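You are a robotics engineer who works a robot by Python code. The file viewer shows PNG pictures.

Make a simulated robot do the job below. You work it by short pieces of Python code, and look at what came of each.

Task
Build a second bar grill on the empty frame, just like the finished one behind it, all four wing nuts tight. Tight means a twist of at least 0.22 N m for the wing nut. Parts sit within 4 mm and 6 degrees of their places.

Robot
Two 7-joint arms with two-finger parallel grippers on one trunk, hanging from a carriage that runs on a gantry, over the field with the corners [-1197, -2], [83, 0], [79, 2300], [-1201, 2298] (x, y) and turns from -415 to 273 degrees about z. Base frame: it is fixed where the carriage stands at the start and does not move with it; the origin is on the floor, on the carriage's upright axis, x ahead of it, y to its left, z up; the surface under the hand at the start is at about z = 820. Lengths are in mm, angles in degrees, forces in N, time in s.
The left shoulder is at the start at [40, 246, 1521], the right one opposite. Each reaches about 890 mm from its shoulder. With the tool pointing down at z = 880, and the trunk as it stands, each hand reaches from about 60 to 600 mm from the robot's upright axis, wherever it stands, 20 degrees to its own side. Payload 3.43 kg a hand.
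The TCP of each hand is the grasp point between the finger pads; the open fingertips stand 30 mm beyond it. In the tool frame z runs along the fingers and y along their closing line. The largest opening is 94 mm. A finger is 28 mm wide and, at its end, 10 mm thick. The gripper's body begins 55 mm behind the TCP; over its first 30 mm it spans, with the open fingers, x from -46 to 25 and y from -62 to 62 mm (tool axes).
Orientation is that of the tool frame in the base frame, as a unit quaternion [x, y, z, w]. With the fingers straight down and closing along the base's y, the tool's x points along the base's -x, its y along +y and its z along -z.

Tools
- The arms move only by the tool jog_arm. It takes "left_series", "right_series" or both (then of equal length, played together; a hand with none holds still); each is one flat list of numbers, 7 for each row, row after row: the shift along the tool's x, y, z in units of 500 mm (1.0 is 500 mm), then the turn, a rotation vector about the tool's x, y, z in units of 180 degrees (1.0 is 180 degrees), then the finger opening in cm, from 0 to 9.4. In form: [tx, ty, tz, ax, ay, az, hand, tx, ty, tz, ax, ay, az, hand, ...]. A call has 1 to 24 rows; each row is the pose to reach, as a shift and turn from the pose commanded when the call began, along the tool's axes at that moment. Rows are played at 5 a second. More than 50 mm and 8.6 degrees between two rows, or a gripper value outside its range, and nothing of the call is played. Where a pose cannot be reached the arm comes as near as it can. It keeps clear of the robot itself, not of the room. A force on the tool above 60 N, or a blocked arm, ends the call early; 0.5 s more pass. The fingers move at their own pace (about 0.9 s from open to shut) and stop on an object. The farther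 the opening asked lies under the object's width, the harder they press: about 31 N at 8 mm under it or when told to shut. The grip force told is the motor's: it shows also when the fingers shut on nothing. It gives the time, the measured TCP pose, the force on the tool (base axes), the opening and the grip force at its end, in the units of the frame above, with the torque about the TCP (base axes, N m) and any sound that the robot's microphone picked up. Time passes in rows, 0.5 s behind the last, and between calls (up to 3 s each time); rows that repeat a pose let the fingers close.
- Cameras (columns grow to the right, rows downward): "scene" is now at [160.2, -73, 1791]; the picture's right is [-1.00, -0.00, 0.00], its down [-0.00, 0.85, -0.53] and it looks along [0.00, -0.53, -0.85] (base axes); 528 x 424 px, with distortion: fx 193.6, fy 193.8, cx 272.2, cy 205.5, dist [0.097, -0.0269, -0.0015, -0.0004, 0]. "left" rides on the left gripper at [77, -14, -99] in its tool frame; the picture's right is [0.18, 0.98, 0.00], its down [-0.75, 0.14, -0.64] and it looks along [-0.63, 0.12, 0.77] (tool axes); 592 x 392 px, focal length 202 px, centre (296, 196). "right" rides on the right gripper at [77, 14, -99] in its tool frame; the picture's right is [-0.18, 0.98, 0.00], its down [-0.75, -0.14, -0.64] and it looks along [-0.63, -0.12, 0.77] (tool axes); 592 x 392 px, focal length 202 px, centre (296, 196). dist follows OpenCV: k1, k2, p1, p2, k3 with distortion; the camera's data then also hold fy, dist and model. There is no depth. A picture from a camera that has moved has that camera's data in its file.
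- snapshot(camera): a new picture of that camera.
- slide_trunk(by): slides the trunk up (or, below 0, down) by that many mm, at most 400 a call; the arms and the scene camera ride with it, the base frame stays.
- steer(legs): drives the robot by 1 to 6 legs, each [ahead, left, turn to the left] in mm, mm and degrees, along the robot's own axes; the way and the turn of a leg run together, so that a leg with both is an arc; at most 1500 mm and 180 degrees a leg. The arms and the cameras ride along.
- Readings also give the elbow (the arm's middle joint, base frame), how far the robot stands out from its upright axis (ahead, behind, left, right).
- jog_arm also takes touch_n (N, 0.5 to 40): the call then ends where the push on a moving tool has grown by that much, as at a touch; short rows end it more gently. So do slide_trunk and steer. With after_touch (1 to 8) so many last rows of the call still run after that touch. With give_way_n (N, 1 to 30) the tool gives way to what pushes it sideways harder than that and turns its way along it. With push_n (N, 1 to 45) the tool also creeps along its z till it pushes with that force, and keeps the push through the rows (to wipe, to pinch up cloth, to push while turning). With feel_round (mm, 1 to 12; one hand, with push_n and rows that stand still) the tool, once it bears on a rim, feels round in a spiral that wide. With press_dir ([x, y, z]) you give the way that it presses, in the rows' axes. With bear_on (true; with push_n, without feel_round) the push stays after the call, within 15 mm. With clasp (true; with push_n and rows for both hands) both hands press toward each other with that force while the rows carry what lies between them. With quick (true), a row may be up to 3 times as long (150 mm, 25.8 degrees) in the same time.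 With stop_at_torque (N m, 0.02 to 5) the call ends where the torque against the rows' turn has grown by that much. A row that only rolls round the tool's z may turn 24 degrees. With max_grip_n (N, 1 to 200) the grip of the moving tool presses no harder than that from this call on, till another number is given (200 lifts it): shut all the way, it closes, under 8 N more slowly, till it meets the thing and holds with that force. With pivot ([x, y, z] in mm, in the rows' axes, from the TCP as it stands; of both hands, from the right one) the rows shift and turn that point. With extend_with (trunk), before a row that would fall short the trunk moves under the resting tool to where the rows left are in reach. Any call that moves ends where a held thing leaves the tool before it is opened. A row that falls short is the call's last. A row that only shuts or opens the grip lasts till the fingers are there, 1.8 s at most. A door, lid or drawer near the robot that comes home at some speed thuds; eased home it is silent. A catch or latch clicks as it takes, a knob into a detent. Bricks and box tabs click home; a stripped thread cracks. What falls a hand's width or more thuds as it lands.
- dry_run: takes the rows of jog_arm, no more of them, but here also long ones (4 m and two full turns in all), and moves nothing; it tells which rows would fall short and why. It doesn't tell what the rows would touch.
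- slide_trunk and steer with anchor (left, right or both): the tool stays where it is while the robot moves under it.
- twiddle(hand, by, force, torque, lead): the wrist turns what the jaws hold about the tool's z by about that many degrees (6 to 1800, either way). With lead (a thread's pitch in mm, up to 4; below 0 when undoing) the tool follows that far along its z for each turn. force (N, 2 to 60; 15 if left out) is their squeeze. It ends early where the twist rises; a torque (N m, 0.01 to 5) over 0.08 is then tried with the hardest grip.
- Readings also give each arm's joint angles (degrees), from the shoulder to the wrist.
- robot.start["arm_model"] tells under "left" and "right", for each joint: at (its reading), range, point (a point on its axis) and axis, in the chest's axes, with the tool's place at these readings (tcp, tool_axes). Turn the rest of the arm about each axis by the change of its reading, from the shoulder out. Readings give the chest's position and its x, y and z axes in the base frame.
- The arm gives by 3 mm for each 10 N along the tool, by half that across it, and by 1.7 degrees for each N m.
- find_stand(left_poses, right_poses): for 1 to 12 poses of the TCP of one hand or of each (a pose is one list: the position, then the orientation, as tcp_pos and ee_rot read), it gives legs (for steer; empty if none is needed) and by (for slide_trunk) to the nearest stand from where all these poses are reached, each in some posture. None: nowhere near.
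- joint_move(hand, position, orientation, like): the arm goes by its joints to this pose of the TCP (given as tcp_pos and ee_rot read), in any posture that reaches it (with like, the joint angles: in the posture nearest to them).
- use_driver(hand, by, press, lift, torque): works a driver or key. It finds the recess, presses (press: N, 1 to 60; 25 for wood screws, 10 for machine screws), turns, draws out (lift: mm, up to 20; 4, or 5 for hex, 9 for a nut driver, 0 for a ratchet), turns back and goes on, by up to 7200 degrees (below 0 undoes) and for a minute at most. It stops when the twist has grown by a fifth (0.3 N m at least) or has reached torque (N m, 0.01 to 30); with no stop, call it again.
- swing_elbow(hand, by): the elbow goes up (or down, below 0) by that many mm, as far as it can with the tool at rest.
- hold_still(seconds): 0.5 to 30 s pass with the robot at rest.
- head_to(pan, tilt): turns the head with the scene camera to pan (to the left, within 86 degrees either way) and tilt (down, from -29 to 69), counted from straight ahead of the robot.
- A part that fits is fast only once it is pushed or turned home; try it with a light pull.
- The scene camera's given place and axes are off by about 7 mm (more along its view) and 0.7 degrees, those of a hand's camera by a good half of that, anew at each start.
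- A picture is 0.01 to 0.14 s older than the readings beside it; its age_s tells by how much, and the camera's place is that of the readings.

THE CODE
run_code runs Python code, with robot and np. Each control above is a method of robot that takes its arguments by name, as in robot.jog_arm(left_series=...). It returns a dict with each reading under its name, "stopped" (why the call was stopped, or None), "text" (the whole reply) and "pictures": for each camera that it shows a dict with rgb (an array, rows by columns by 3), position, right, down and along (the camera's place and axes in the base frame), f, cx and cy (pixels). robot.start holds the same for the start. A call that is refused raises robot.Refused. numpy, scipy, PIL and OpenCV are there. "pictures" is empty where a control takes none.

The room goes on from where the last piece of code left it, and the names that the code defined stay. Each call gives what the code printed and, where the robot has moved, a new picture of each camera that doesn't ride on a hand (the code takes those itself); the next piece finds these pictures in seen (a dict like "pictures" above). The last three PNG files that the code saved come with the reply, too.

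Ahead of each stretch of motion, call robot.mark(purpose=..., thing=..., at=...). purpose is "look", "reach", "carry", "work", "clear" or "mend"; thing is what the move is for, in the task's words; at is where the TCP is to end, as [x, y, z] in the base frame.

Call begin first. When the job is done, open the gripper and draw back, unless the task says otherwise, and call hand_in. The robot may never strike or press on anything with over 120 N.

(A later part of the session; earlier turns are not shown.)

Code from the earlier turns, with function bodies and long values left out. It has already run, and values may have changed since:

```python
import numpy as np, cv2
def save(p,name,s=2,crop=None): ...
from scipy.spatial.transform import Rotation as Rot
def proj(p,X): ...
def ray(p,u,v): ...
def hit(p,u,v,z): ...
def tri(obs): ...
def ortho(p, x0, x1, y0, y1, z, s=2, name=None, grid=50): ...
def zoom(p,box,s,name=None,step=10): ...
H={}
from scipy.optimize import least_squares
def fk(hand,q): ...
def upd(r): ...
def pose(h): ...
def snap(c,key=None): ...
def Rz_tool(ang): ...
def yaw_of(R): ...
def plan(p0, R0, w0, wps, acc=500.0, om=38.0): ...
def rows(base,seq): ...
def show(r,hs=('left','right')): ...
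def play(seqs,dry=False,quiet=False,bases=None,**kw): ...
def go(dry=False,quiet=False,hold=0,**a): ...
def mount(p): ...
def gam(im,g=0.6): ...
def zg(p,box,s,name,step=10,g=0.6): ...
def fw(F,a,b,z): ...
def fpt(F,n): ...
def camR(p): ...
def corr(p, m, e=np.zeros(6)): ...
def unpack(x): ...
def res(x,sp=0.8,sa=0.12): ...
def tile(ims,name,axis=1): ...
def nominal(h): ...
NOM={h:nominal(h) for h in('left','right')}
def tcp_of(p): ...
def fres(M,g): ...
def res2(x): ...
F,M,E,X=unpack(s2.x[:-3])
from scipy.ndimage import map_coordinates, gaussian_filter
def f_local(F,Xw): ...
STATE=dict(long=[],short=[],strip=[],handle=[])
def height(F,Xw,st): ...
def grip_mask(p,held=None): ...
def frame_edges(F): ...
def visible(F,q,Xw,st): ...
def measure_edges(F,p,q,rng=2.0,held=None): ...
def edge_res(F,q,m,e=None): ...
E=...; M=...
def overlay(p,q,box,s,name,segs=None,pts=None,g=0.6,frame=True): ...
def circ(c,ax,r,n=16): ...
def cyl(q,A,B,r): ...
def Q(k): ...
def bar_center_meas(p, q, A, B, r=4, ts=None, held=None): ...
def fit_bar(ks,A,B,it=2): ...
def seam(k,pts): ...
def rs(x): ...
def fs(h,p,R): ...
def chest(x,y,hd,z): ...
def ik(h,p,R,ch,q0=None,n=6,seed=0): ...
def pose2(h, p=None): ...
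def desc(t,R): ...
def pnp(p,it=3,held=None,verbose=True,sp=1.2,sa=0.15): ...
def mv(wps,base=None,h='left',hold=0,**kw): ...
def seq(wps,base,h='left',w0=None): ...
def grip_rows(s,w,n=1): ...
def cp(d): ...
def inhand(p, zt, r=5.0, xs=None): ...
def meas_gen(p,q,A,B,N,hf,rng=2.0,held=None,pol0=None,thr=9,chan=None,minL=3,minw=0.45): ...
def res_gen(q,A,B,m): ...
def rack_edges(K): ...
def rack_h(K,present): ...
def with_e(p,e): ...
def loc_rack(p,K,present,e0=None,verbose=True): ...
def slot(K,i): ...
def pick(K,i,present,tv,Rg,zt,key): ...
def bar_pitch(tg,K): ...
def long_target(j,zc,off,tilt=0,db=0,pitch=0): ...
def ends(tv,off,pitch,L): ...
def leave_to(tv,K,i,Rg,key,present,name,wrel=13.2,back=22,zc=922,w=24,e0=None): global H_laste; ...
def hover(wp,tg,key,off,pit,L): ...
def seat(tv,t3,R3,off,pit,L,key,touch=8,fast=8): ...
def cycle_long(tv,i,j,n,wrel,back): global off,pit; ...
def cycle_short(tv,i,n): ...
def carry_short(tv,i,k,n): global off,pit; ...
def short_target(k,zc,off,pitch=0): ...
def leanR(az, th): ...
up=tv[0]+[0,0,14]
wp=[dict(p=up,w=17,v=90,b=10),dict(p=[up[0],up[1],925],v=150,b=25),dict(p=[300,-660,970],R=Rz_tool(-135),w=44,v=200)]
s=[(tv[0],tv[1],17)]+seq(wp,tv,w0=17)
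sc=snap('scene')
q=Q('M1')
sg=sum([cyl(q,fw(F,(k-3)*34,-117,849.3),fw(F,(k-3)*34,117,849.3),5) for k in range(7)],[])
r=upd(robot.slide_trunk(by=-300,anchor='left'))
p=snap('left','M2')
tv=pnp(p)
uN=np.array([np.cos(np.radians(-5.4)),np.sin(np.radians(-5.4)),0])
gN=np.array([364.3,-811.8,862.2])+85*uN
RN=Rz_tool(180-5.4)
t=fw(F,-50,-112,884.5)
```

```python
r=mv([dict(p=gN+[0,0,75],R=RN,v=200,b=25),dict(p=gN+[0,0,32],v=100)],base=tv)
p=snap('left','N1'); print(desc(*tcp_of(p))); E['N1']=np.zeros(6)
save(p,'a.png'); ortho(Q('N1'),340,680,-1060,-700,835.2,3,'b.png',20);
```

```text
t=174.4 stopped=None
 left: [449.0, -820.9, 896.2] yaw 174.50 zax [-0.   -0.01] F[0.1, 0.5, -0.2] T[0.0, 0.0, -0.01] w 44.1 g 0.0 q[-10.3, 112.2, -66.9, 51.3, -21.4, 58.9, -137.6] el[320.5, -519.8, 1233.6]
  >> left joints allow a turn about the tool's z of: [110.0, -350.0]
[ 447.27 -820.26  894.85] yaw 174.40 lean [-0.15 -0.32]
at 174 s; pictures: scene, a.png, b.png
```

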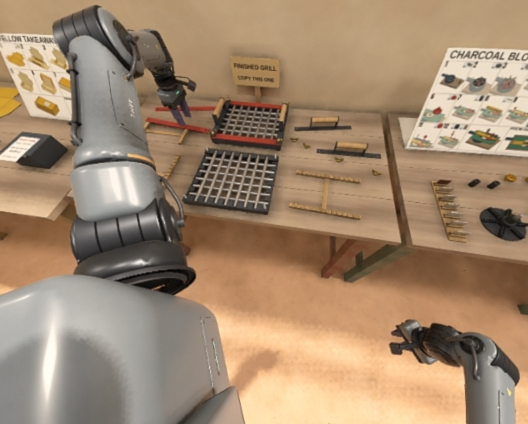

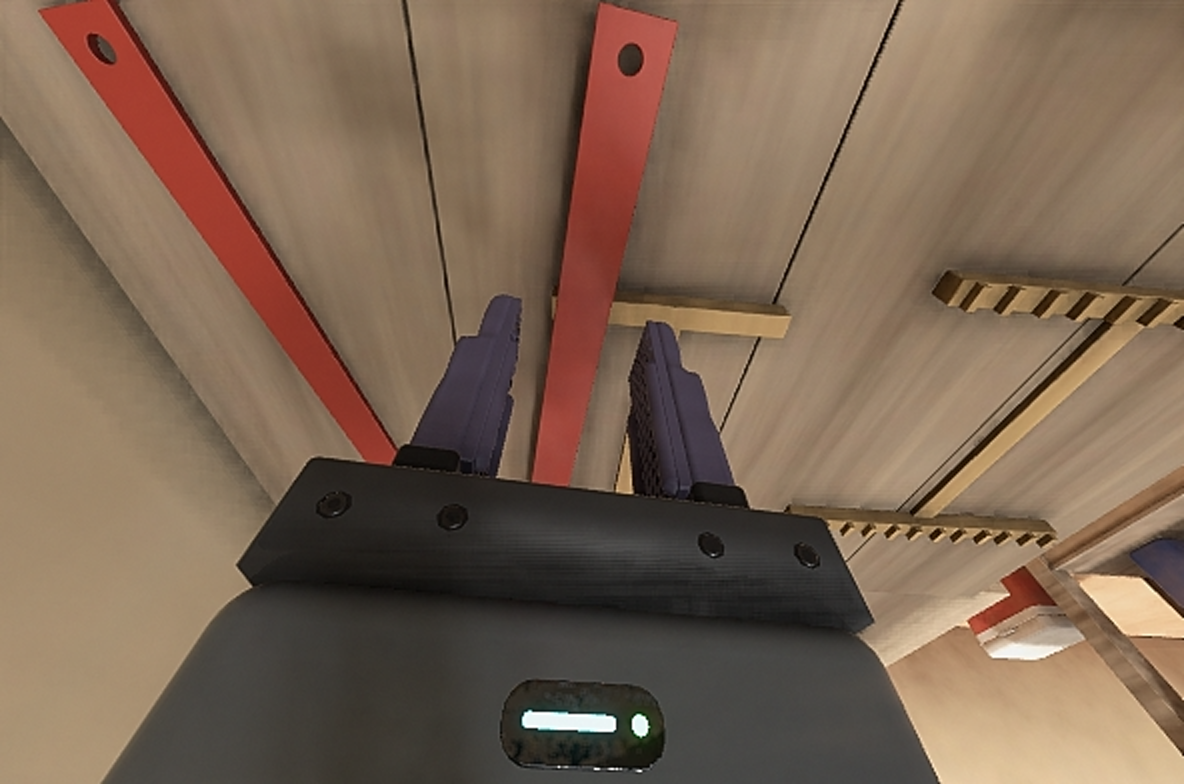

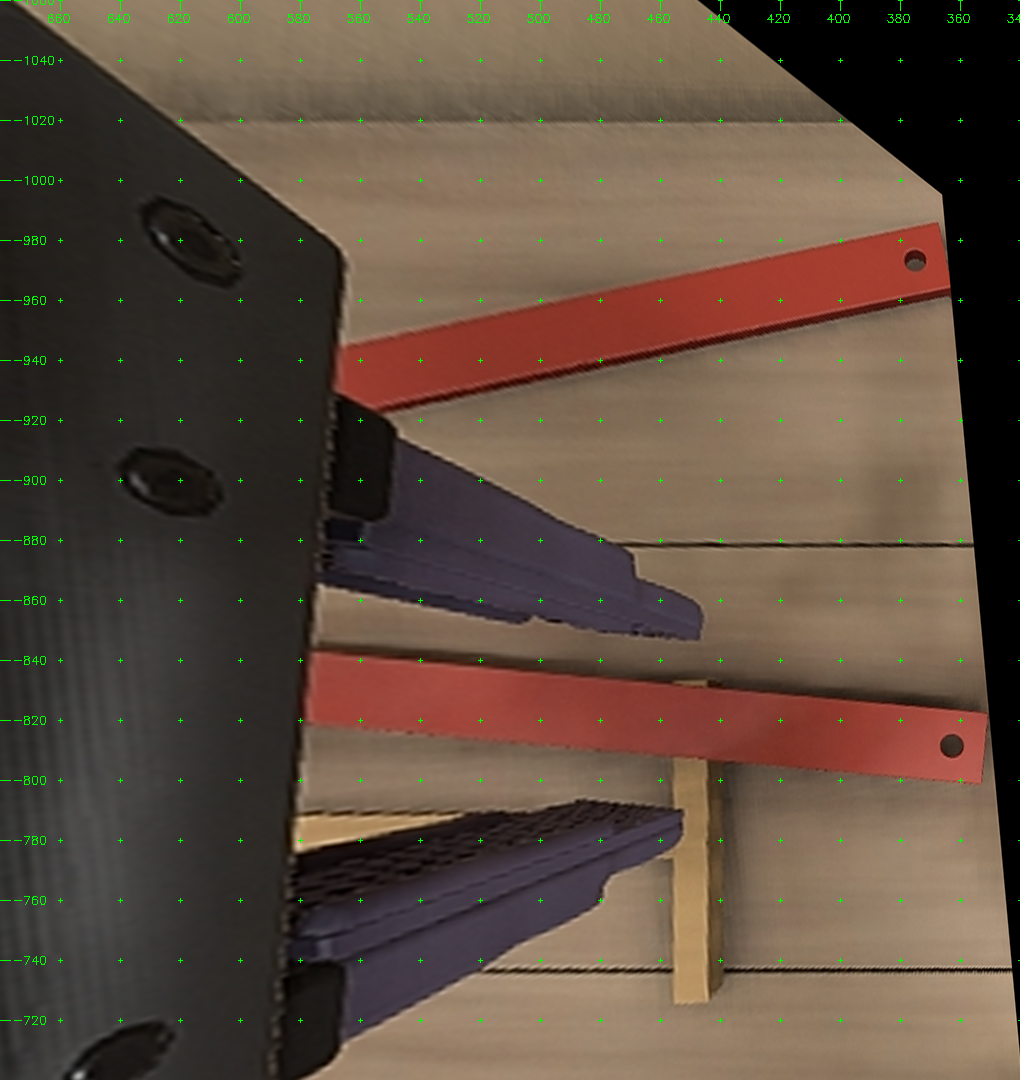

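```python
def redness(p):
    im=p['rgb'].astype(float); return 200*(im[...,0]-im[...,1])/(im[...,0]+im[...,1]+12)
def strip_edges(S,q,amin=-146,amax=146,n=28):
    # silhouette edges of a flat strip: S has cx,cy,yaw,z (top),w,t,L
    e=[]; ca,cb=f_local(S,q['position']); cuts=np.linspace(amin,amax,n+1)
    for s in(-1,1):
        z=S['z']-(S['t'] if s*cb>S['w']/2 else 0)
        for a0,a1 in zip(cuts[:-1],cuts[1:]): e.append((a0,s*S['w']/2,a1,s*S['w']/2,z,0,-s))
        z=S['z']-(S['t'] if s*ca>S['L']/2 else 0); e.append((s*S['L']/2,-S['w']/2,s*S['L']/2,S['w']/2,z,-s,0))
    e=np.array(e); A=fw(S,e[:,0],e[:,1],e[:,4]); return A,fw(S,e[:,2],e[:,3],e[:,4]),fw(S,e[:,0]+e[:,5],e[:,1]+e[:,6],e[:,4])-A
def hole_px(p,q,C,r=4.,chan=None,ax=(0,0,1)):
    ch=redness(p) if chan is None else chan; uv=proj(q,C)
    if not(6<uv[0]<586 and 6<uv[1]<386) or grip_mask(p)[int(uv[1]),int(uv[0])]: return None
    g=np.arange(-8,8.01,0.1); XX,YY=np.meshgrid(g,g); G=proj(q,C+np.stack([XX,YY,0*XX],-1)); v=map_coordinates(ch,[G[...,1],G[...,0]],order=1)
    rr=np.hypot(XX,YY); out=np.median(v[(rr>6.5)&(rr<8)]); inn=np.percentile(v[rr<6],8)
    m=(v<(out+inn)/2)&(rr<7.5)
    if m.sum()<500: return None
    return proj(q,C+[XX[m].mean(),YY[m].mean(),0]),2*np.sqrt(m.sum()*0.01/np.pi)
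def fit_strip(p,q,S,free=('cx','cy','yaw','w'),rngs=(7,3,1.5),verbose=True,chan=None,thr=10):
    S=dict(S); ch=redness(p) if chan is None else chan
    for rng in rngs:
        m=meas_gen(p,q,*strip_edges(S,q),None,rng,pol0=1,thr=thr,chan=ch,held=[])
        hs={s:hole_px(p,q,fw(S,s*S['h'],0,S['z']-S['t']/2),chan=ch) for s in(-1,1)}; hs={s:v for s,v in hs.items() if v is not None}
        def f(x):
            S2=dict(S,**dict(zip(free,x))); A,B,_=strip_edges(S2,q); o=[res_gen(q,A,B,m)/0.3]
            for s,v in hs.items(): o.append((proj(q,fw(S2,s*S['h'],0,S2['z']-S['t']/2))-v[0])/0.2)
            return np.r_[np.concatenate(o),(x-x0)*0.01]
        x0=np.array([S[n] for n in free],float); s=least_squares(f,x0,loss='soft_l1'); S.update(zip(free,s.x))
    if verbose: print('  strip',len(m),'edges mad %.2f'%np.median(np.abs(s.fun[:len(m)]*0.3)),{k:round(float(S[k]),2) for k in free},'holes',{k:round(v[1],1) for k,v in hs.items()},'sd',np.sqrt(np.diag(np.linalg.inv(s.jac.T@s.jac))))
    return S
SN=dict(cx=498.5,cy=-824,yaw=-5.3,z=835.2,w=24.,t=3.,L=292.,h=135.)
SF=dict(cx=508,cy=-957,yaw=12,z=823.2,w=24.,t=3.,L=292.,h=135.)
SN=fit_strip(H['N1'],Q('N1'),SN); SF=fit_strip(H['N1'],Q('N1'),SF)
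SNm=fit_strip(H['M1'],Q('M1'),SN,rngs=(3,1.5)); SFm=fit_strip(H['L3'],Q('L3'),SF,rngs=(3,1.5))
tv=tcp_of(H['N1']); g=fw(SN,-52,0,SN['z']+27); RN=Rz_tool(180+SN['yaw']); print(g)
s=seq([dict(p=g+[0,0,14],R=RN,w=33,v=25),dict(p=g+[0,0,4],v=25),dict(p=g-[0,0,4],v=7)],tv)
r=play({'left':s},bases={'left':tv},touch_n=2.5)
p=snap('left','N2'); E['N2']=np.zeros(6); print(desc(*tcp_of(p))); save(p,'a.png')
```

```text
strip 43 edges mad 0.14 {'cx': 497.14, 'cy': -824.25, 'yaw': -5.29, 'w': 25.13} holes {-1: np.float64(6.3)} sd [0.14 0.07 0.05 0.1 ]
  strip 33 edges mad 0.04 {'cx': 508.23, 'cy': -956.98, 'yaw': 11.74, 'w': 23.91} holes {-1: np.float64(5.1)} sd [0.09 0.11 0.06 0.11]
  strip 44 edges mad 0.04 {'cx': 498.22, 'cy': -824.13, 'yaw': -5.23, 'w': 24.0} holes {-1: np.float64(5.1)} sd [0.32 0.05 0.03 0.06]
  strip 1 edges mad 0.02 {'cx': 511.16, 'cy': -961.68, 'yaw': 15.92, 'w': 23.91} holes {1: np.float64(10.2)} sd [ 18.03  62.75  27.7  100.  ]
[ 445.37 -819.45  862.2 ]
t=177.2 stopped=stopped in row 11 (left hand): the force on the tool changed by as much as was asked; the commanded pose now lies on the row's line, as far along as the tool got
 left: [446.7, -819.5, 863.4] yaw 174.96 zax [-0. -0.] F[0.4, 0.6, 0.5] T[-0.01, -0.01, -0.02] w 33.0 g 0.0 q[-12.0, 109.1, -65.2, 50.8, -20.6, 56.3, -136.5] el[324.2, -527.5, 1213.6]
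  >> left joints allow a turn about the tool's z of: [110.0, -350.0] | stopped in row 11 (left hand): the force on the tool changed by as much as was asked; the commanded pose now lies on the row's line, as far along as the tool got
[ 446.65 -818.72  862.48] yaw 174.92 lean [-0.13 -0.36]
at 177 s; pictures: scene, a.png
```

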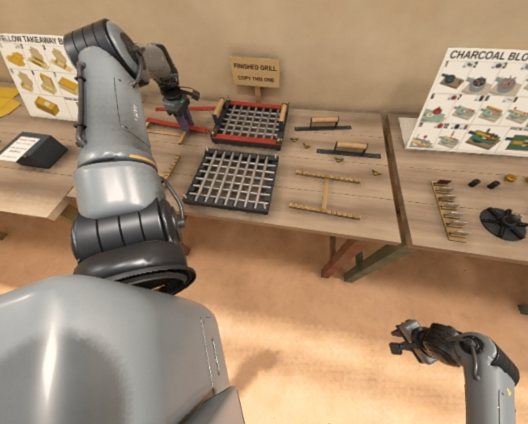

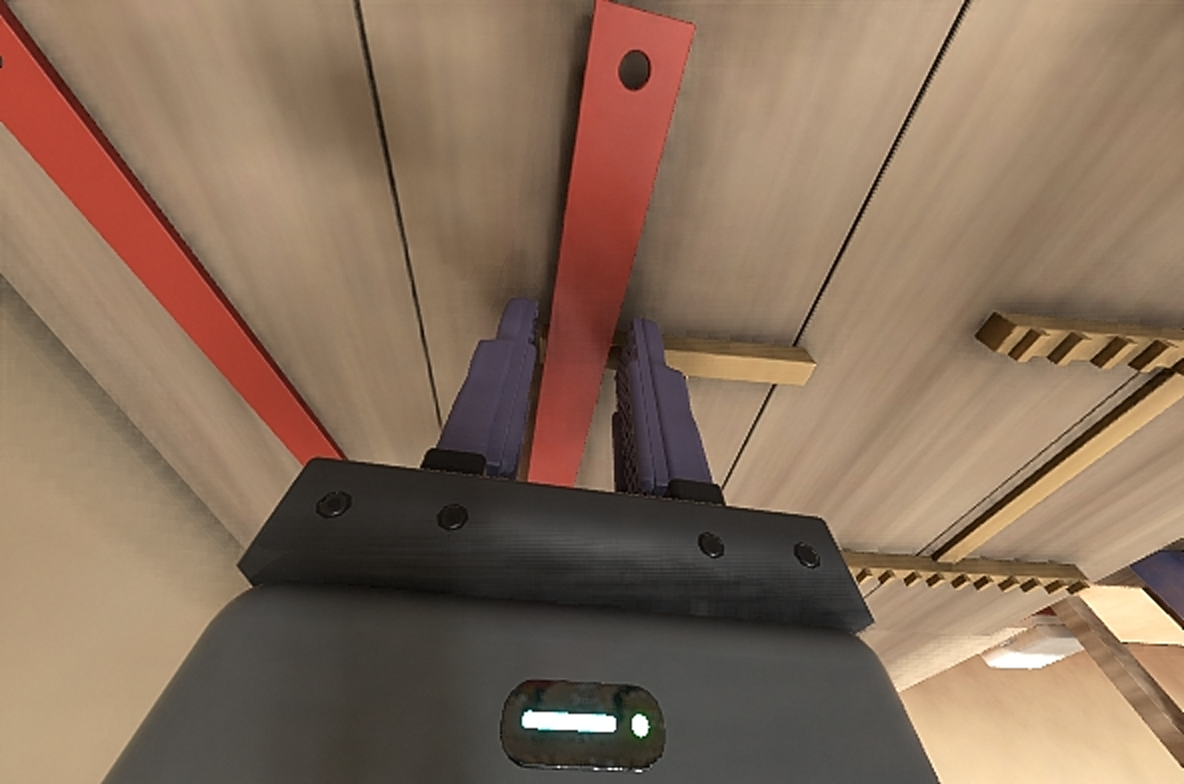

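```python
tv=tcp_of(H['N2'])
r=play({'left':[(tv[0],tv[1],33),(tv[0],tv[1],0)]},bases={'left':tv},push_n=2)
p=snap('left','N3'); E['N3']=np.zeros(6); print(desc(*tcp_of(p)))
def tool_cam(p): 
    q=corr(NOM['left'],M['left']); q['rgb']=p['rgb']; return q
def inhand_strip(p,S0):
    # pose in a frame like the tool's but with z up: x = tool x, y = -tool y, z = -tool z
    q=tool_cam(p); Fl=np.diag([1,-1,-1.])
    for k in('position','right','down','along'): q[k]=Fl@q[k]
    return fit_strip(p,q,S0),q
SH,q=inhand_strip(p,dict(SN,cx=-52,cy=0,yaw=0,z=-27,w=24))
ortho(q,-60,100,-30,30,-27,8,'a.png',10);
```

```text
t=178.2 stopped=None
 left: [446.7, -820.0, 863.4] yaw 175.07 zax [-0.  0.] F[-0.2, 0.3, 3.3] T[0.05, 0.07, 0.0] w 23.5 g 30.8 q[-13.4, 108.8, -64.3, 49.9, -20.6, 57.3, -136.4] el[322.0, -525.8, 1213.6]
  >> left joints allow a turn about the tool's z of: [110.0, -350.0]
[ 446.76 -820.98  861.5 ] yaw 175.03 lean [-0.17  0.21]
  strip 17 edges mad 0.11 {'cx': -52.05, 'cy': 0.41, 'yaw': -0.12, 'w': 24.79} holes {1: np.float64(6.6)} sd [0.08 0.16 0.08 0.1 ]
at 178 s; pictures: scene, a.png
```

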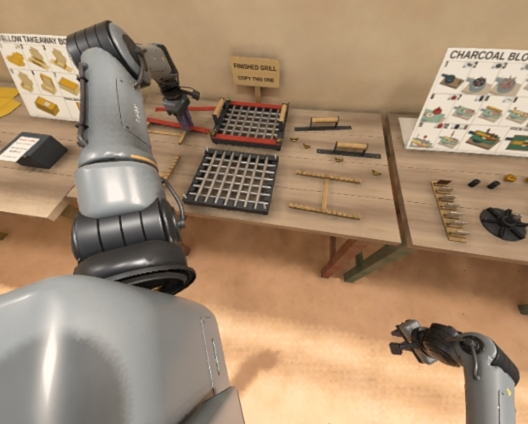

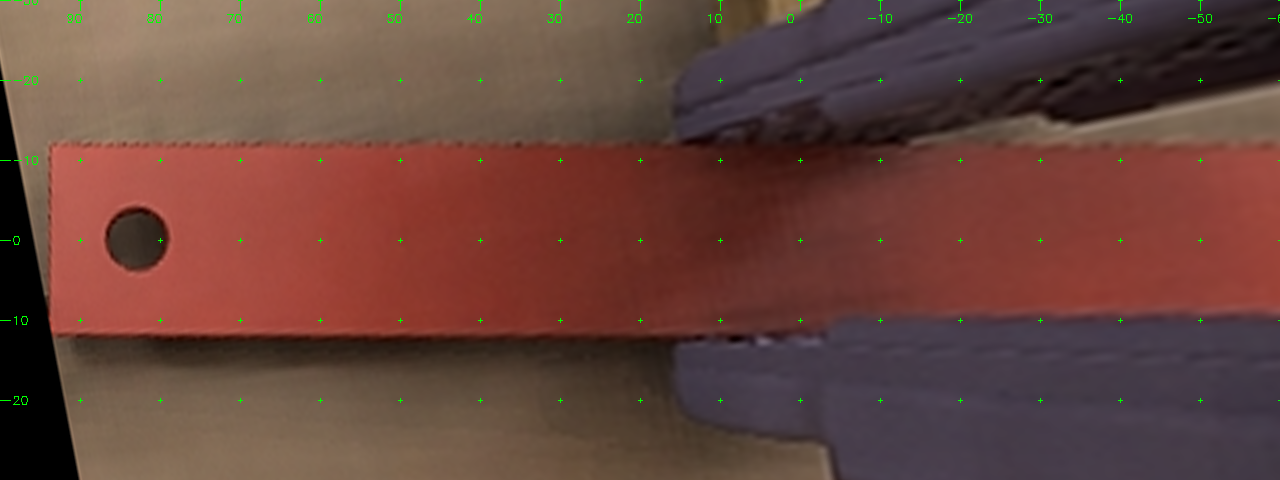

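```python
tv=tcp_of(H['N3']); t=fw(F,-52,-112,884.5)
robot.mark(purpose="carry", thing="near red strip, to the back studs", at=list(map(float,t)))
r=mv([dict(p=tv[0]+[0,0,35],v=60)],base=tv); CMD=[tv[0]+[0,0,35],tv[1]]
p=snap('left','N4'); SH,q=inhand_strip(p,SH)
ortho(q,-60,100,-30,30,-27,8,'a.png',10); sc=snap('scene'); zoom(sc,(130,70,250,160),9,'b.png');
```

```text
t=179.3 stopped=None
 left: [446.3, -819.5, 895.7] yaw 175.07 zax [-0.    0.01] F[0.3, -0.2, -2.2] T[0.03, 0.13, 0.04] w 23.5 g 30.4 q[-11.1, 112.6, -66.7, 51.6, -20.8, 59.6, -136.4] el[318.0, -518.9, 1235.9]
  >> left joints allow a turn about the tool's z of: [110.0, -350.0]
  strip 18 edges mad 0.09 {'cx': -52.08, 'cy': 0.28, 'yaw': -0.11, 'w': 24.32} holes {1: np.float64(7.2)} sd [0.08 0.15 0.07 0.09]
at 179 s; pictures: scene, a.png, b.png
```

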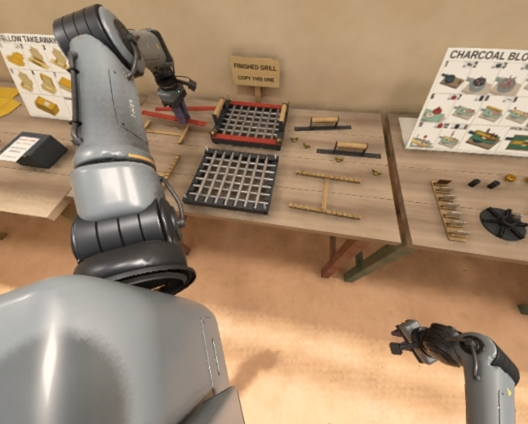

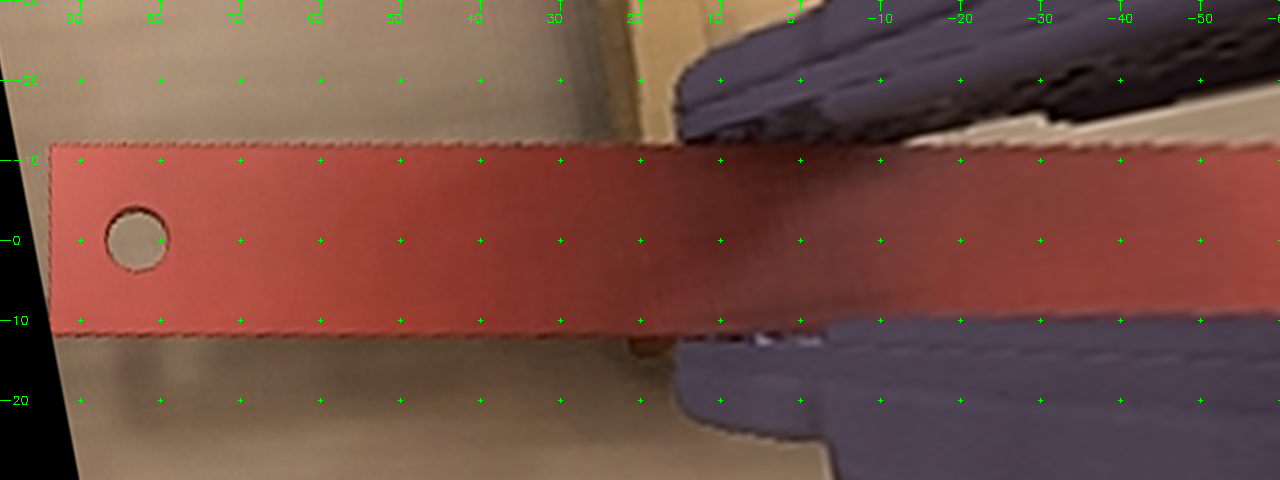

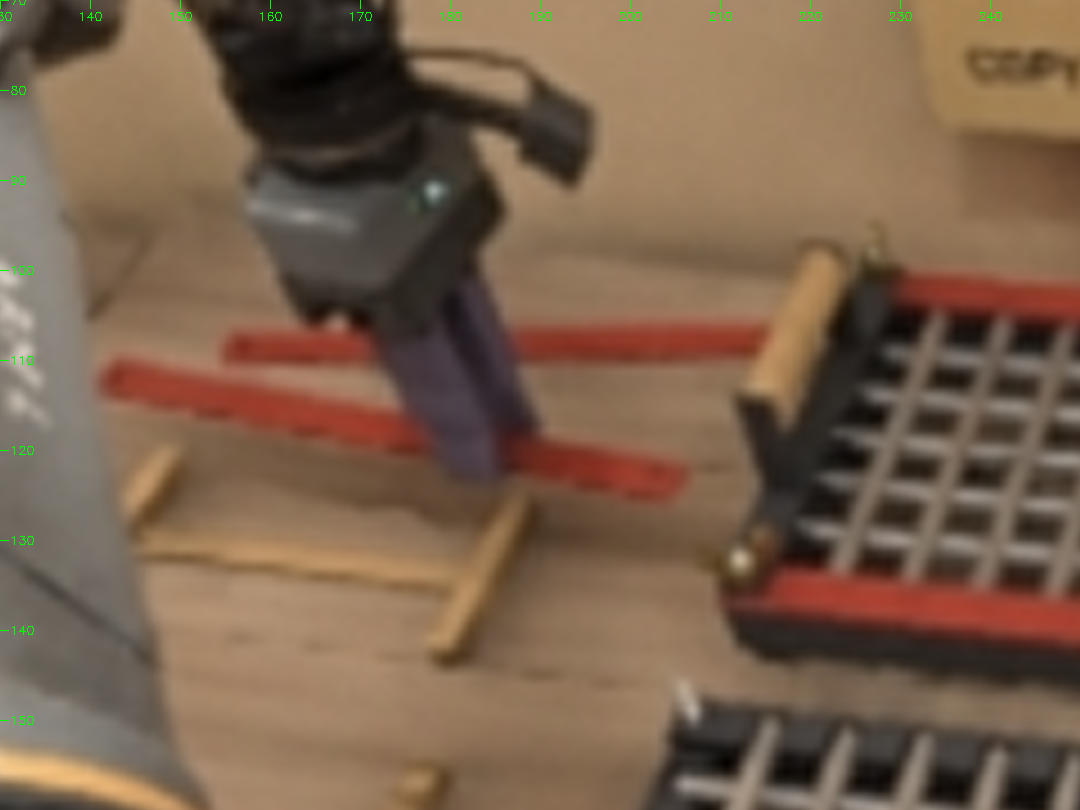

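```python
def held_T(Rgrasp,SH,zmid):
    Rs=Rgrasp.inv()*Rot.from_euler('z',yaw_of(Rgrasp)+SH['yaw'],degrees=True)
    ux=Rs.apply([1,0,0]); return np.array([SH['cx'],-SH['cy'],zmid+ux[2]*SH['cx']]),Rs
def place_T(T,c,yaw):
    R=Rot.from_euler('z',yaw,degrees=True)*T[1].inv(); return np.array(c,float)-R.apply(T[0]),R
def holes_now(tv,T,h,dz=-1.5):
    o=[]
    for s in(1,-1):
        Y=tv[0]+tv[1].apply(T[0]+T[1].apply([s*h,0,dz])); o.append(np.r_[f_local(F,Y),Y[2]])
    return np.array(o)
TS=held_T(tcp_of(H['N3'])[1],SH,28.5)
HELD_STRIP=[((-200,96),(-13.5,13.5),(26,31))]
t,R=place_T(TS,fw(F,0,-112,884),F['yaw']+180)
wp=[dict(p=[CMD[0][0],CMD[0][1]+25,932],v=120,b=20),dict(p=[425,-700,932],v=170,b=50),dict(p=[t[0],t[1],932],R=R,v=170,b=14),dict(p=t,v=50)]
r=mv(wp,base=tuple(CMD)); CMD=[t,R]
p=snap('left','N5'); p['held']=HELD_STRIP; p['st']=cp(STATE); tv=pnp(p); print(desc(*tv),'target',t); print(holes_now(tv,TS,135))
SH2,q=inhand_strip(p,SH)
overlay(p,corr(p,M['left'],p['e']),(100,0,592,270),2.7,'a.png',g=0.8); zg(p,(280,0,360,70),12,'b.png',g=0.8);
```

```text
t=183.0 stopped=None
 left: [122.0, -677.3, 911.4] yaw -179.89 zax [-0. -0.] F[-0.2, -0.6, -2.0] T[0.04, 0.1, 0.03] w 23.5 g 31.0 q[-7.1, 133.1, -33.0, 108.7, -37.9, 28.9, -99.7] el[264.9, -477.5, 1347.7]
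  >> left joints allow a turn about the tool's z of: [80.0, -280.0]
  pnp 27 edges, mad 0.14 px e [ 0.33 -2.11  3.36  0.13 -0.07  0.02] sd [0.34 1.49 1.05 0.06]
[ 121.58 -679.44  913.12] yaw -179.87 lean [-0.18  0.06] target [ 120.98 -680.87  912.5 ]
[[-134.4  -110.49  883.12]
 [ 135.6  -110.98  883.13]]
  strip 17 edges mad 0.21 {'cx': -52.06, 'cy': 0.34, 'yaw': -0.15, 'w': 25.15} holes {1: np.float64(6.8)} sd [0.08 0.25 0.12 0.12]
at 183 s; pictures: scene, a.png, b.png
```

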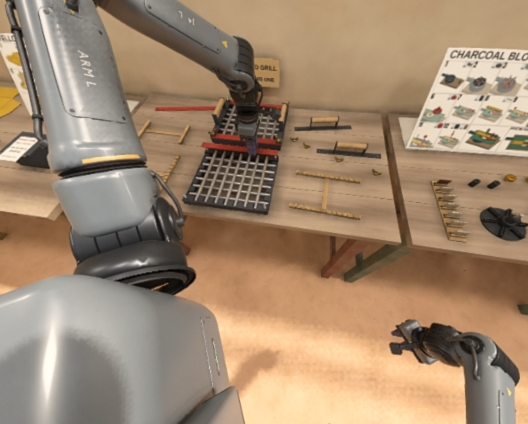

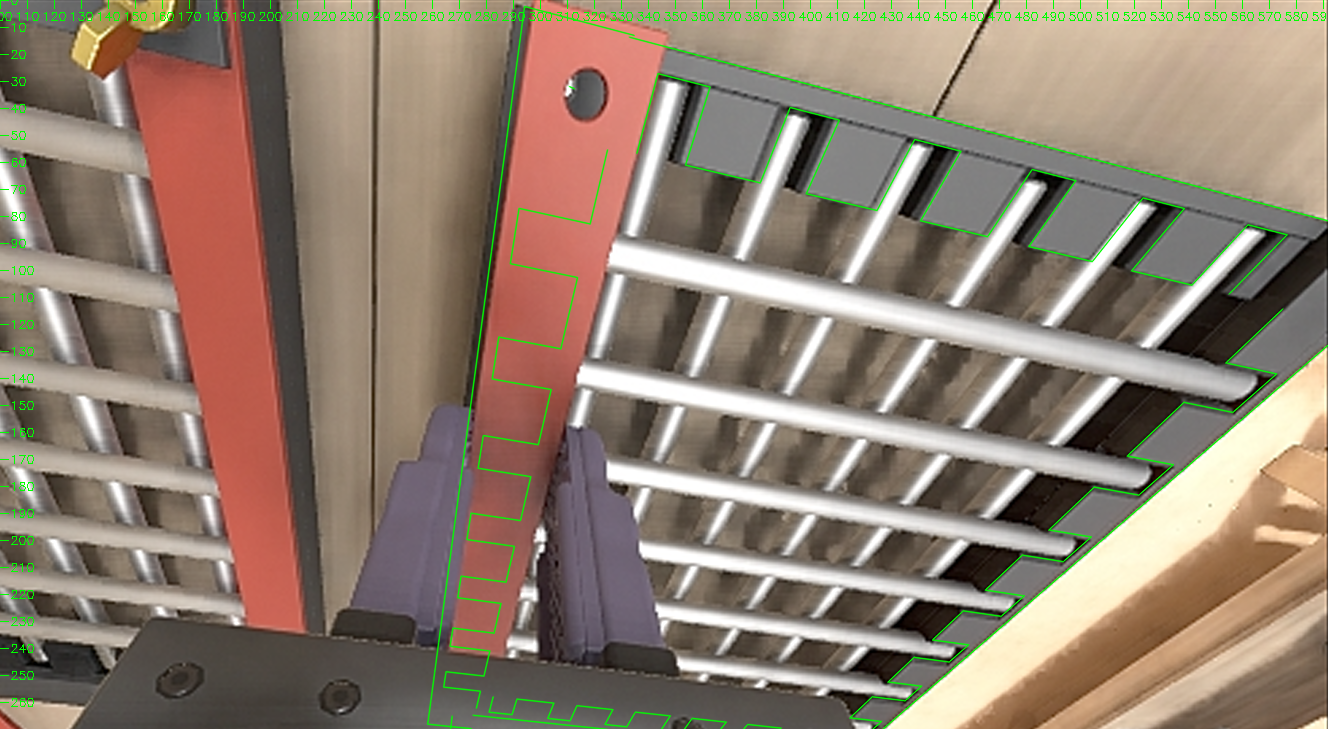

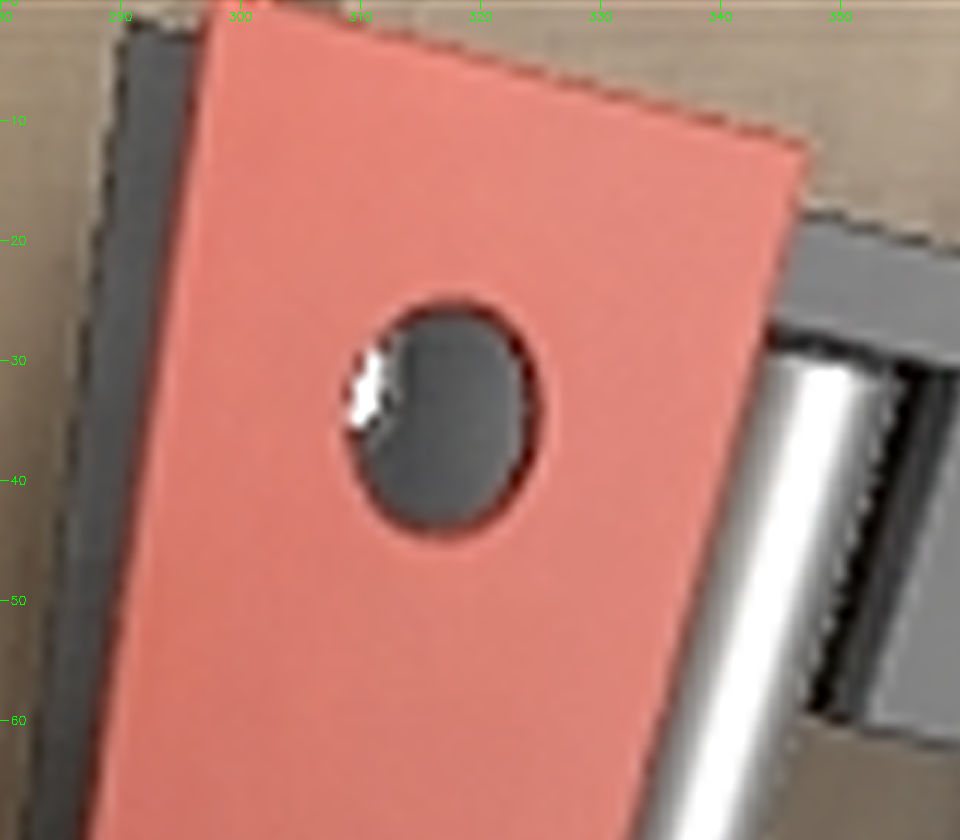

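```python
def height(F,Xw,st):
    a,b=f_local(F,Xw); A,B=np.abs(a),np.abs(b); h=np.zeros_like(a)
    up=(A<F['HX'])&(B<F['HY'])&(B>F['YI']); h[up]=F['zU']
    k=np.clip(np.round(a/F['pU']),-3,3); h[up&(np.abs(a-k*F['pU'])<F['nU']/2)&(B<F['YW'])]=F['zU']-F['dU']
    lo=(A<F['HX'])&(A>F['XI'])&(B<=F['YI']); h[lo]=F['zL']
    j=np.clip(np.round(2.5-b/F['pL']),0,5); h[lo&(np.abs(b-(2.5-j)*F['pL'])<F['nL']/2)&(A<F['XW'])]=F['zL']-F['dL']
    h[(A-F['SX'])**2+(B-F['SY'])**2<5**2]=F['zS']+1
    for k in st['short']:
        d=np.abs(a-(k-3)*34); m=(d<6)&(B<F['YW']); h[m]=np.maximum(h[m],849.3+np.sqrt(36-d[m]**2)*5/6)
    for s in st['strip']:
        m=(np.abs(b-s*F['SY'])<14)&(A<F['HX']+2); h[m]=np.maximum(h[m],F['zU']+5)
    for s in st['handle']:
        m=(np.abs(a-s*F['SX'])<13)&(B<F['HY']+2); h[m]=np.maximum(h[m],F['zU']+8)
        m=(np.abs(a-s*F['SX'])<13)&(B<65); h[m]=F['zU']+68
    return h
def frame_ABN(F):
    e=frame_edges(F); A=fw(F,e[:,0],e[:,1],e[:,4]); return A,fw(F,e[:,2],e[:,3],e[:,4]),fw(F,e[:,0]+e[:,5],e[:,1]+e[:,6],e[:,4])-A,e
def pnp2(p,e0=None,verbose=True,extra=None,sp=1.5,sa=0.15):
    e=np.zeros(6) if e0 is None else np.array(e0,float); A,B,N,ed=frame_ABN(F); st=p.get('st',cp(STATE)); hf=lambda Y: height(F,Y,st)
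    outer=((np.abs(np.abs(ed[:,0])-F['HX'])<1e-6)&(ed[:,0]==ed[:,2]))|((np.abs(np.abs(ed[:,1])-F['HY'])<1e-6)&(ed[:,1]==ed[:,3]))
    inner=((np.abs(np.abs(ed[:,0])-F['XI'])<1e-6)&(ed[:,0]==ed[:,2]))|((np.abs(np.abs(ed[:,1])-F['YI'])<1e-6)&(ed[:,1]==ed[:,3]))
    endw=((np.abs(np.abs(ed[:,0])-F['XW'])<1e-6)&(ed[:,0]==ed[:,2]))|((np.abs(np.abs(ed[:,1])-F['YW'])<1e-6)&(ed[:,1]==ed[:,3]))
    for rng in(6,3.5,2,1.5):
        q=corr(p,M['left'],e); facing=((q['position']-A)*N).sum(1)<0   # the side face under this edge is seen
        dist=-((q['position']-A)*N).sum(1)/(q['position'][2]-A[:,2])
        i1=np.where(facing&(dist>0.25)&~endw)[0]; i2=np.where(~facing&(outer|inner))[0]
        m1=meas_gen(p,q,A[i1],B[i1],N[i1],hf,rng,pol0=1,thr=9,minw=0.4); m1[:,0]=i1[m1[:,0].astype(int)]
        m2=meas_gen(p,q,A[i2],B[i2],N[i2],hf,rng,pol0=-1,thr=20,minw=0.4); m2[:,0]=i2[m2[:,0].astype(int)]
        m=np.r_[m1,m2]
        def f(e_):
            q=corr(p,M['left'],e_); o=[(res_gen(q,A,B,m)-np.where(m[:,6]>0,-0.1,0.3))/0.35,e_[:3]/sp,e_[3:]/sa]
            for Xw,uv in (extra or []): o.append((proj(q,Xw)-uv)/0.25)
            return np.concatenate(o)
        s=least_squares(f,e,loss='soft_l1' if rng>3 else 'cauchy'); e=s.x
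    p['e']=e; p['m']=m
    if verbose: print('  pnp2',len(m1),len(m2),'edges, mad %.2f px'%np.median(np.abs(s.fun[:len(m)]*0.35)),'e',e,'sd',np.sqrt(np.diag(np.linalg.inv(s.jac.T@s.jac)))[[0,1,2,5]])
    return tcp_of(with_e(p,e))
p=H['N5']; tv=pnp2(p); print(desc(*tv)); print(holes_now(tv,TS,135))
q=corr(p,M['left'],p['e']); st=circ(fw(F,-135,-112,876),[0,0,1],2)
overlay(p,q,(260,0,592,230),4,'a.png',st,g=0.8);
for k in['M1','SH7','SH3']: pnp2(dict(H[k])); print(H[k]['e'])
```

```text
pnp2 18 16 edges, mad 0.15 px e [-0.04 -1.52 -4.16  1.3  -0.08 -0.  ] sd [0.39 0.6  1.66 0.08]
[ 121.23 -676.84  905.94] yaw -179.89 lean [-0.17  1.23]
[[-134.73 -107.25  875.93]
 [ 135.26 -107.84  875.99]]
  pnp2 19 13 edges, mad 0.19 px e [ 0.94  0.4  -0.71  0.06 -0.02 -0.  ] sd [0.55 0.57 0.52 0.07]
[ 0.53  0.54 -0.26  0.01 -0.07 -0.01]
  pnp2 11 10 edges, mad 0.14 px e [-1.09  1.04 -1.3   0.02 -0.06  0.21] sd [0.67 0.39 0.64 0.11]
[-0.38  1.24 -0.62  0.08  0.1   0.17]
  pnp2 21 14 edges, mad 0.16 px e [-0.02 -0.23  1.75 -0.    0.04 -0.01] sd [0.42 0.26 0.17 0.05]
[-0.72  0.59  2.13 -0.03 -0.07 -0.09]
at 183 s; pictures: a.png
```

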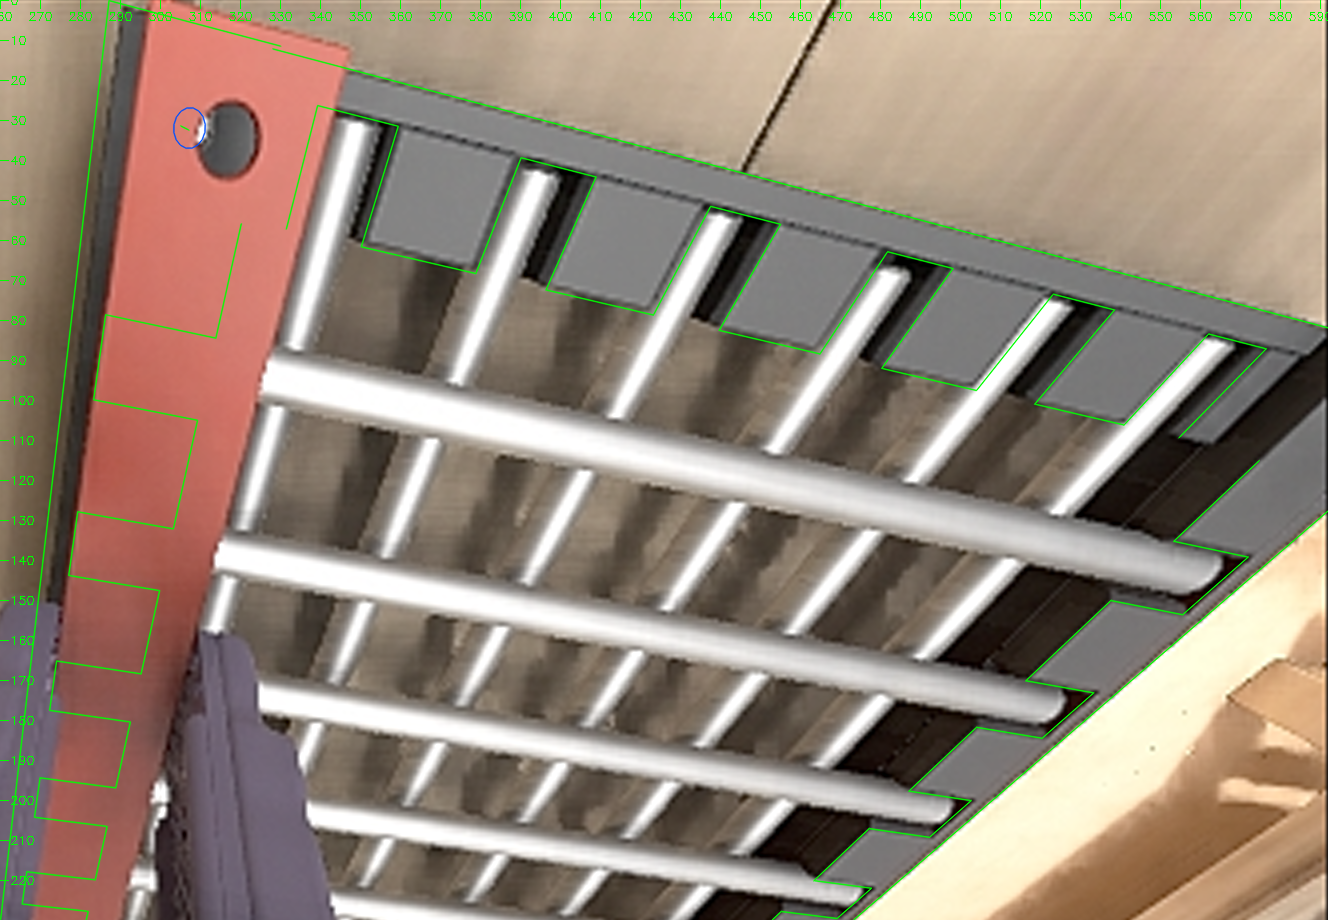

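```python
p=H['N5']; q=corr(p,M['left']); q['rgb']=gam(p['rgb'],0.7); print(desc(*tcp_of(p)))
a=ortho(q,15,75,-705,-435,845.9,4,None,10); b=ortho(q,15,175,-705,-435,854.2,4,None,10)
tile([a,b],'a.png')
print([round(float(fw(F,-133,(2.5-j)*34-6.6,0)[1]),1) for j in range(6)],fw(F,-100,-124,0),fw(F,-100,124,0),fw(F,-100,100,0))
```

```text
[ 121.14 -677.57  909.64] yaw -179.89 lean [-0.25 -0.07]
[-490.7, -524.7, -558.7, -592.7, -626.7, -660.7] [  73.   -693.04    0.  ] [  72.49 -445.04    0.  ] [  72.54 -469.04    0.  ]
at 183 s; pictures: a.png
```

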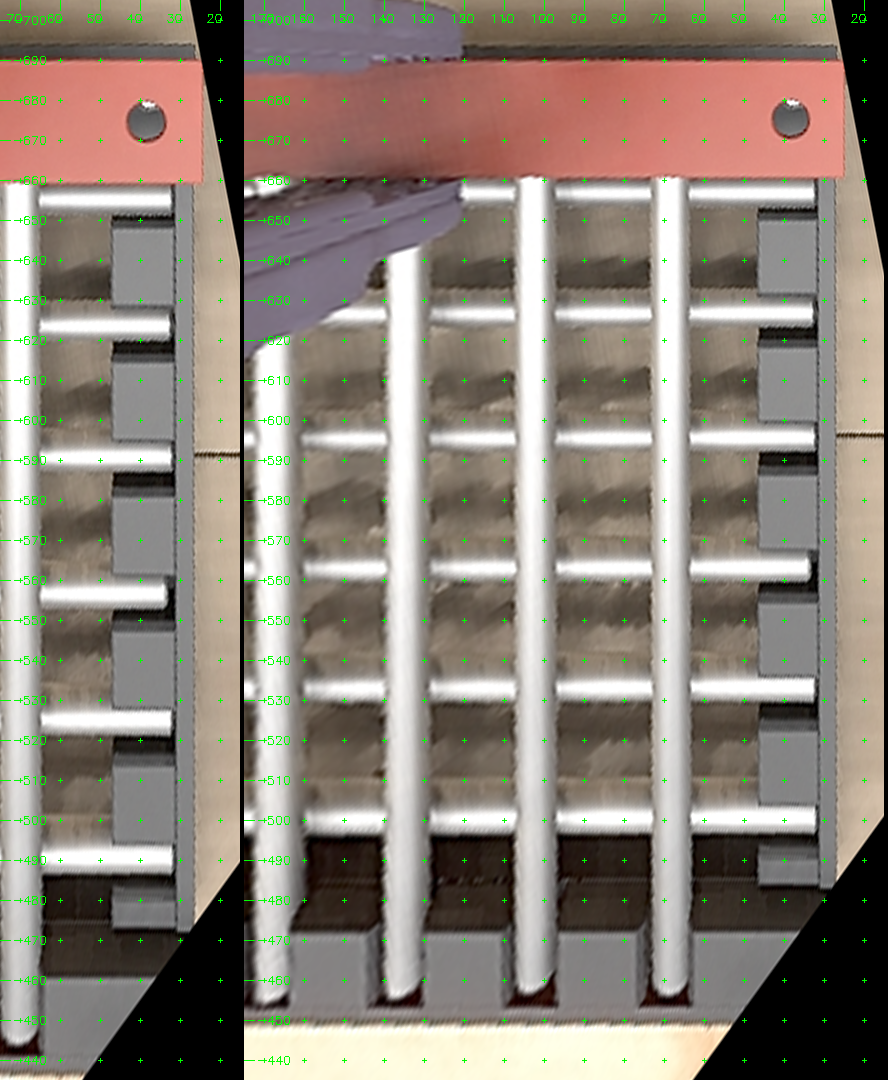

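```python
def pnp3(p,e0=None,verbose=True,extra=None,sp=1.5,sa=0.13,held=None,rngs=(6,3.5,2,1.5)):
    e=np.zeros(6) if e0 is None else np.array(e0,float); A,B,N,ed=frame_ABN(F); st=p.get('st',cp(STATE)); hf=lambda Y: height(F,Y,st)
    alongb=ed[:,0]==ed[:,2]; alonga=ed[:,1]==ed[:,3]
    eq=lambda c,n: np.abs(np.abs(ed[:,c])-F[n])<1e-6
    outer=(eq(0,'HX')&alongb)|(eq(1,'HY')&alonga); inner=(eq(0,'XI')&alongb)|(eq(1,'YI')&alonga); endw=(eq(0,'XW')&alongb)|(eq(1,'YW')&alonga)
    side=~(outer|inner|endw)
    for rng in rngs:
        q=corr(p,M['left'],e); dist=-((q['position']-A)*N).sum(1)/(q['position'][2]-A[:,2])
        i1=np.where((dist>0.2)&(outer|inner))[0]; i2=np.where((dist<0)&outer)[0]; i3=np.where(side&(dist>0.15))[0] if rng<=2 else np.zeros(0,int)
        ms=[]
        for ii,pol,thr,rg in((i1,1,9,rng),(i2,-1,20,rng),(i3,1,7,min(rng,1.2))):
            if len(ii):
                m=meas_gen(p,q,A[ii],B[ii],N[ii],hf,rg,pol0=pol,thr=thr,minw=0.4,held=held); m[:,0]=ii[m[:,0].astype(int)]; ms.append(m)
        m=np.concatenate(ms); w=np.where(side[m[:,0].astype(int)],0.4,1.)
        for k in range(4):
            def f(e_):
                q=corr(p,M['left'],e_); o=[ww*(res_gen(q,A,B,m)-np.where(m[:,6]>0,-0.1,0.3))/0.35,e_[:3]/sp,e_[3:]/sa]
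                for Xw,uv in (extra or []): o.append((proj(q,Xw)-uv)/0.3)
                return np.concatenate(o)
            ww=w if (k==0 and rng==rngs[0]) else w/np.sqrt(1+(res_gen(corr(p,M['left'],e),A,B,m)/(0.25*rng+0.2))**2)
            s=least_squares(f,e); e=s.x
    p['e']=e; p['m']=m
    if verbose: print('  pnp3',[len(x) for x in ms],'edges, mad %.2f px'%np.median(np.abs(res_gen(corr(p,M['left'],e),A,B,m))),'e',e,'sd',np.sqrt(np.diag(np.linalg.inv(s.jac.T@s.jac)))[[0,1,2,5]])
    return tcp_of(with_e(p,e))
HELD_STRIP=[((-200,94),(-11,11),(27,30))]
p=H['N5']; p['held']=HELD_STRIP; tv=pnp3(p); print(desc(*tv)); print(holes_now(tv,TS,135))
q=corr(p,M['left'],p['e']); st=circ(fw(F,-135,-112,876),[0,0,1],2)
overlay(p,q,(260,0,592,230),4,'a.png',st,g=0.8,pts=[hit(q,u,v,850) for u,v in p['m'][:,2:4]]);
for k in['M1','SH7','SH3']: pnp3(dict(H[k]))
```

```text
pnp3 [6, 19, 8] edges, mad 0.31 px e [ 0.27 -0.22  1.77  0.17 -0.06  0.02] sd [0.33 0.35 0.49 0.07]
[ 121.51 -677.48  911.55] yaw -179.87 lean [-0.19  0.1 ]
[[-134.47 -108.52  881.55]
 [ 135.53 -109.    881.54]]
  pnp3 [10, 12, 5] edges, mad 0.20 px e [ 3.75 -3.1   3.   -0.04 -0.08  0.06] sd [0.6 0.8 0.5 0.1]
  pnp3 [6, 10, 3] edges, mad 0.28 px e [-0.61  1.61 -0.91  0.07  0.05  0.12] sd [0.45 0.69 0.48 0.1 ]
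  pnp3 [10, 14, 11] edges, mad 0.25 px e [-0.34 -0.22  1.89 -0.02 -0.01 -0.04] sd [0.44 0.34 0.19 0.06]
at 183 s; pictures: a.png
```

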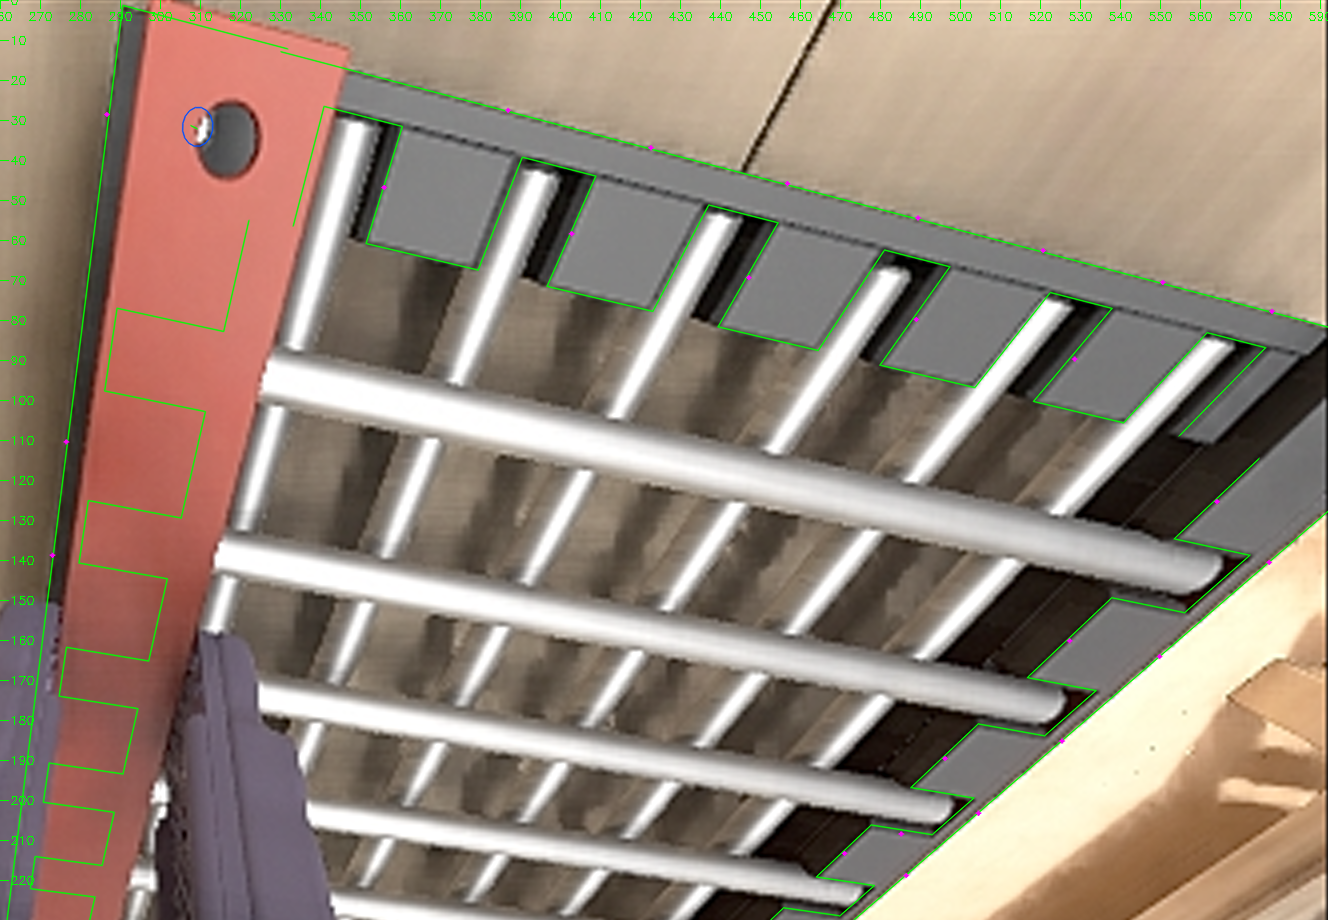

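```python
def strip_look(key,T,hh,stud,e0=None,held=None):
    p=snap('left',key); p['held']=held or HELD_STRIP; p['st']=cp(STATE); tv=pnp3(p,e0,rngs=(4,2.5,2,1.5)); print(desc(*tv)); print(holes_now(tv,T,hh))
    q=corr(p,M['left'],p['e']); st=circ(fw(F,*stud,876),[0,0,1],2)
    a=overlay(p,q,(200,0,592,250),2.4,None,st,g=0.8); c=proj(q,fw(F,*stud,876)); u,v=int(c[0]),max(int(c[1]),25)
    b=overlay(p,q,(u-25,v-25,u+25,v+25),12,None,st,g=0.8,frame=False); tile([a,b],'a.png'); return tv
t,R=place_T(TS,fw(F,0,-112,880.5),F['yaw']+180)
r=mv([dict(p=t,R=R,v=12)],base=tv)
tv=strip_look('N6',TS,135,(-135,-112))
```

```text
t=183.9 stopped=None
 left: [119.4, -681.6, 907.8] yaw -179.89 zax [0. 0.] F[0.0, 0.3, -3.0] T[0.04, 0.1, 0.0] w 23.5 g 31.3 q[-8.5, 132.7, -32.1, 107.5, -38.0, 29.2, -99.9] el[259.6, -482.6, 1346.4]
  >> left joints allow a turn about the tool's z of: [80.0, -280.0]
  pnp3 [6, 15, 10] edges, mad 0.28 px e [ 0.79 -1.34 -0.05  0.03 -0.02  0.02] sd [0.32 0.76 0.74 0.06]
[ 120.72 -683.05  908.9 ] yaw -179.92 lean [0.14 0.22]
[[-135.1  -113.95  878.42]
 [ 134.9  -114.65  879.99]]
at 184 s; pictures: scene, a.png
```

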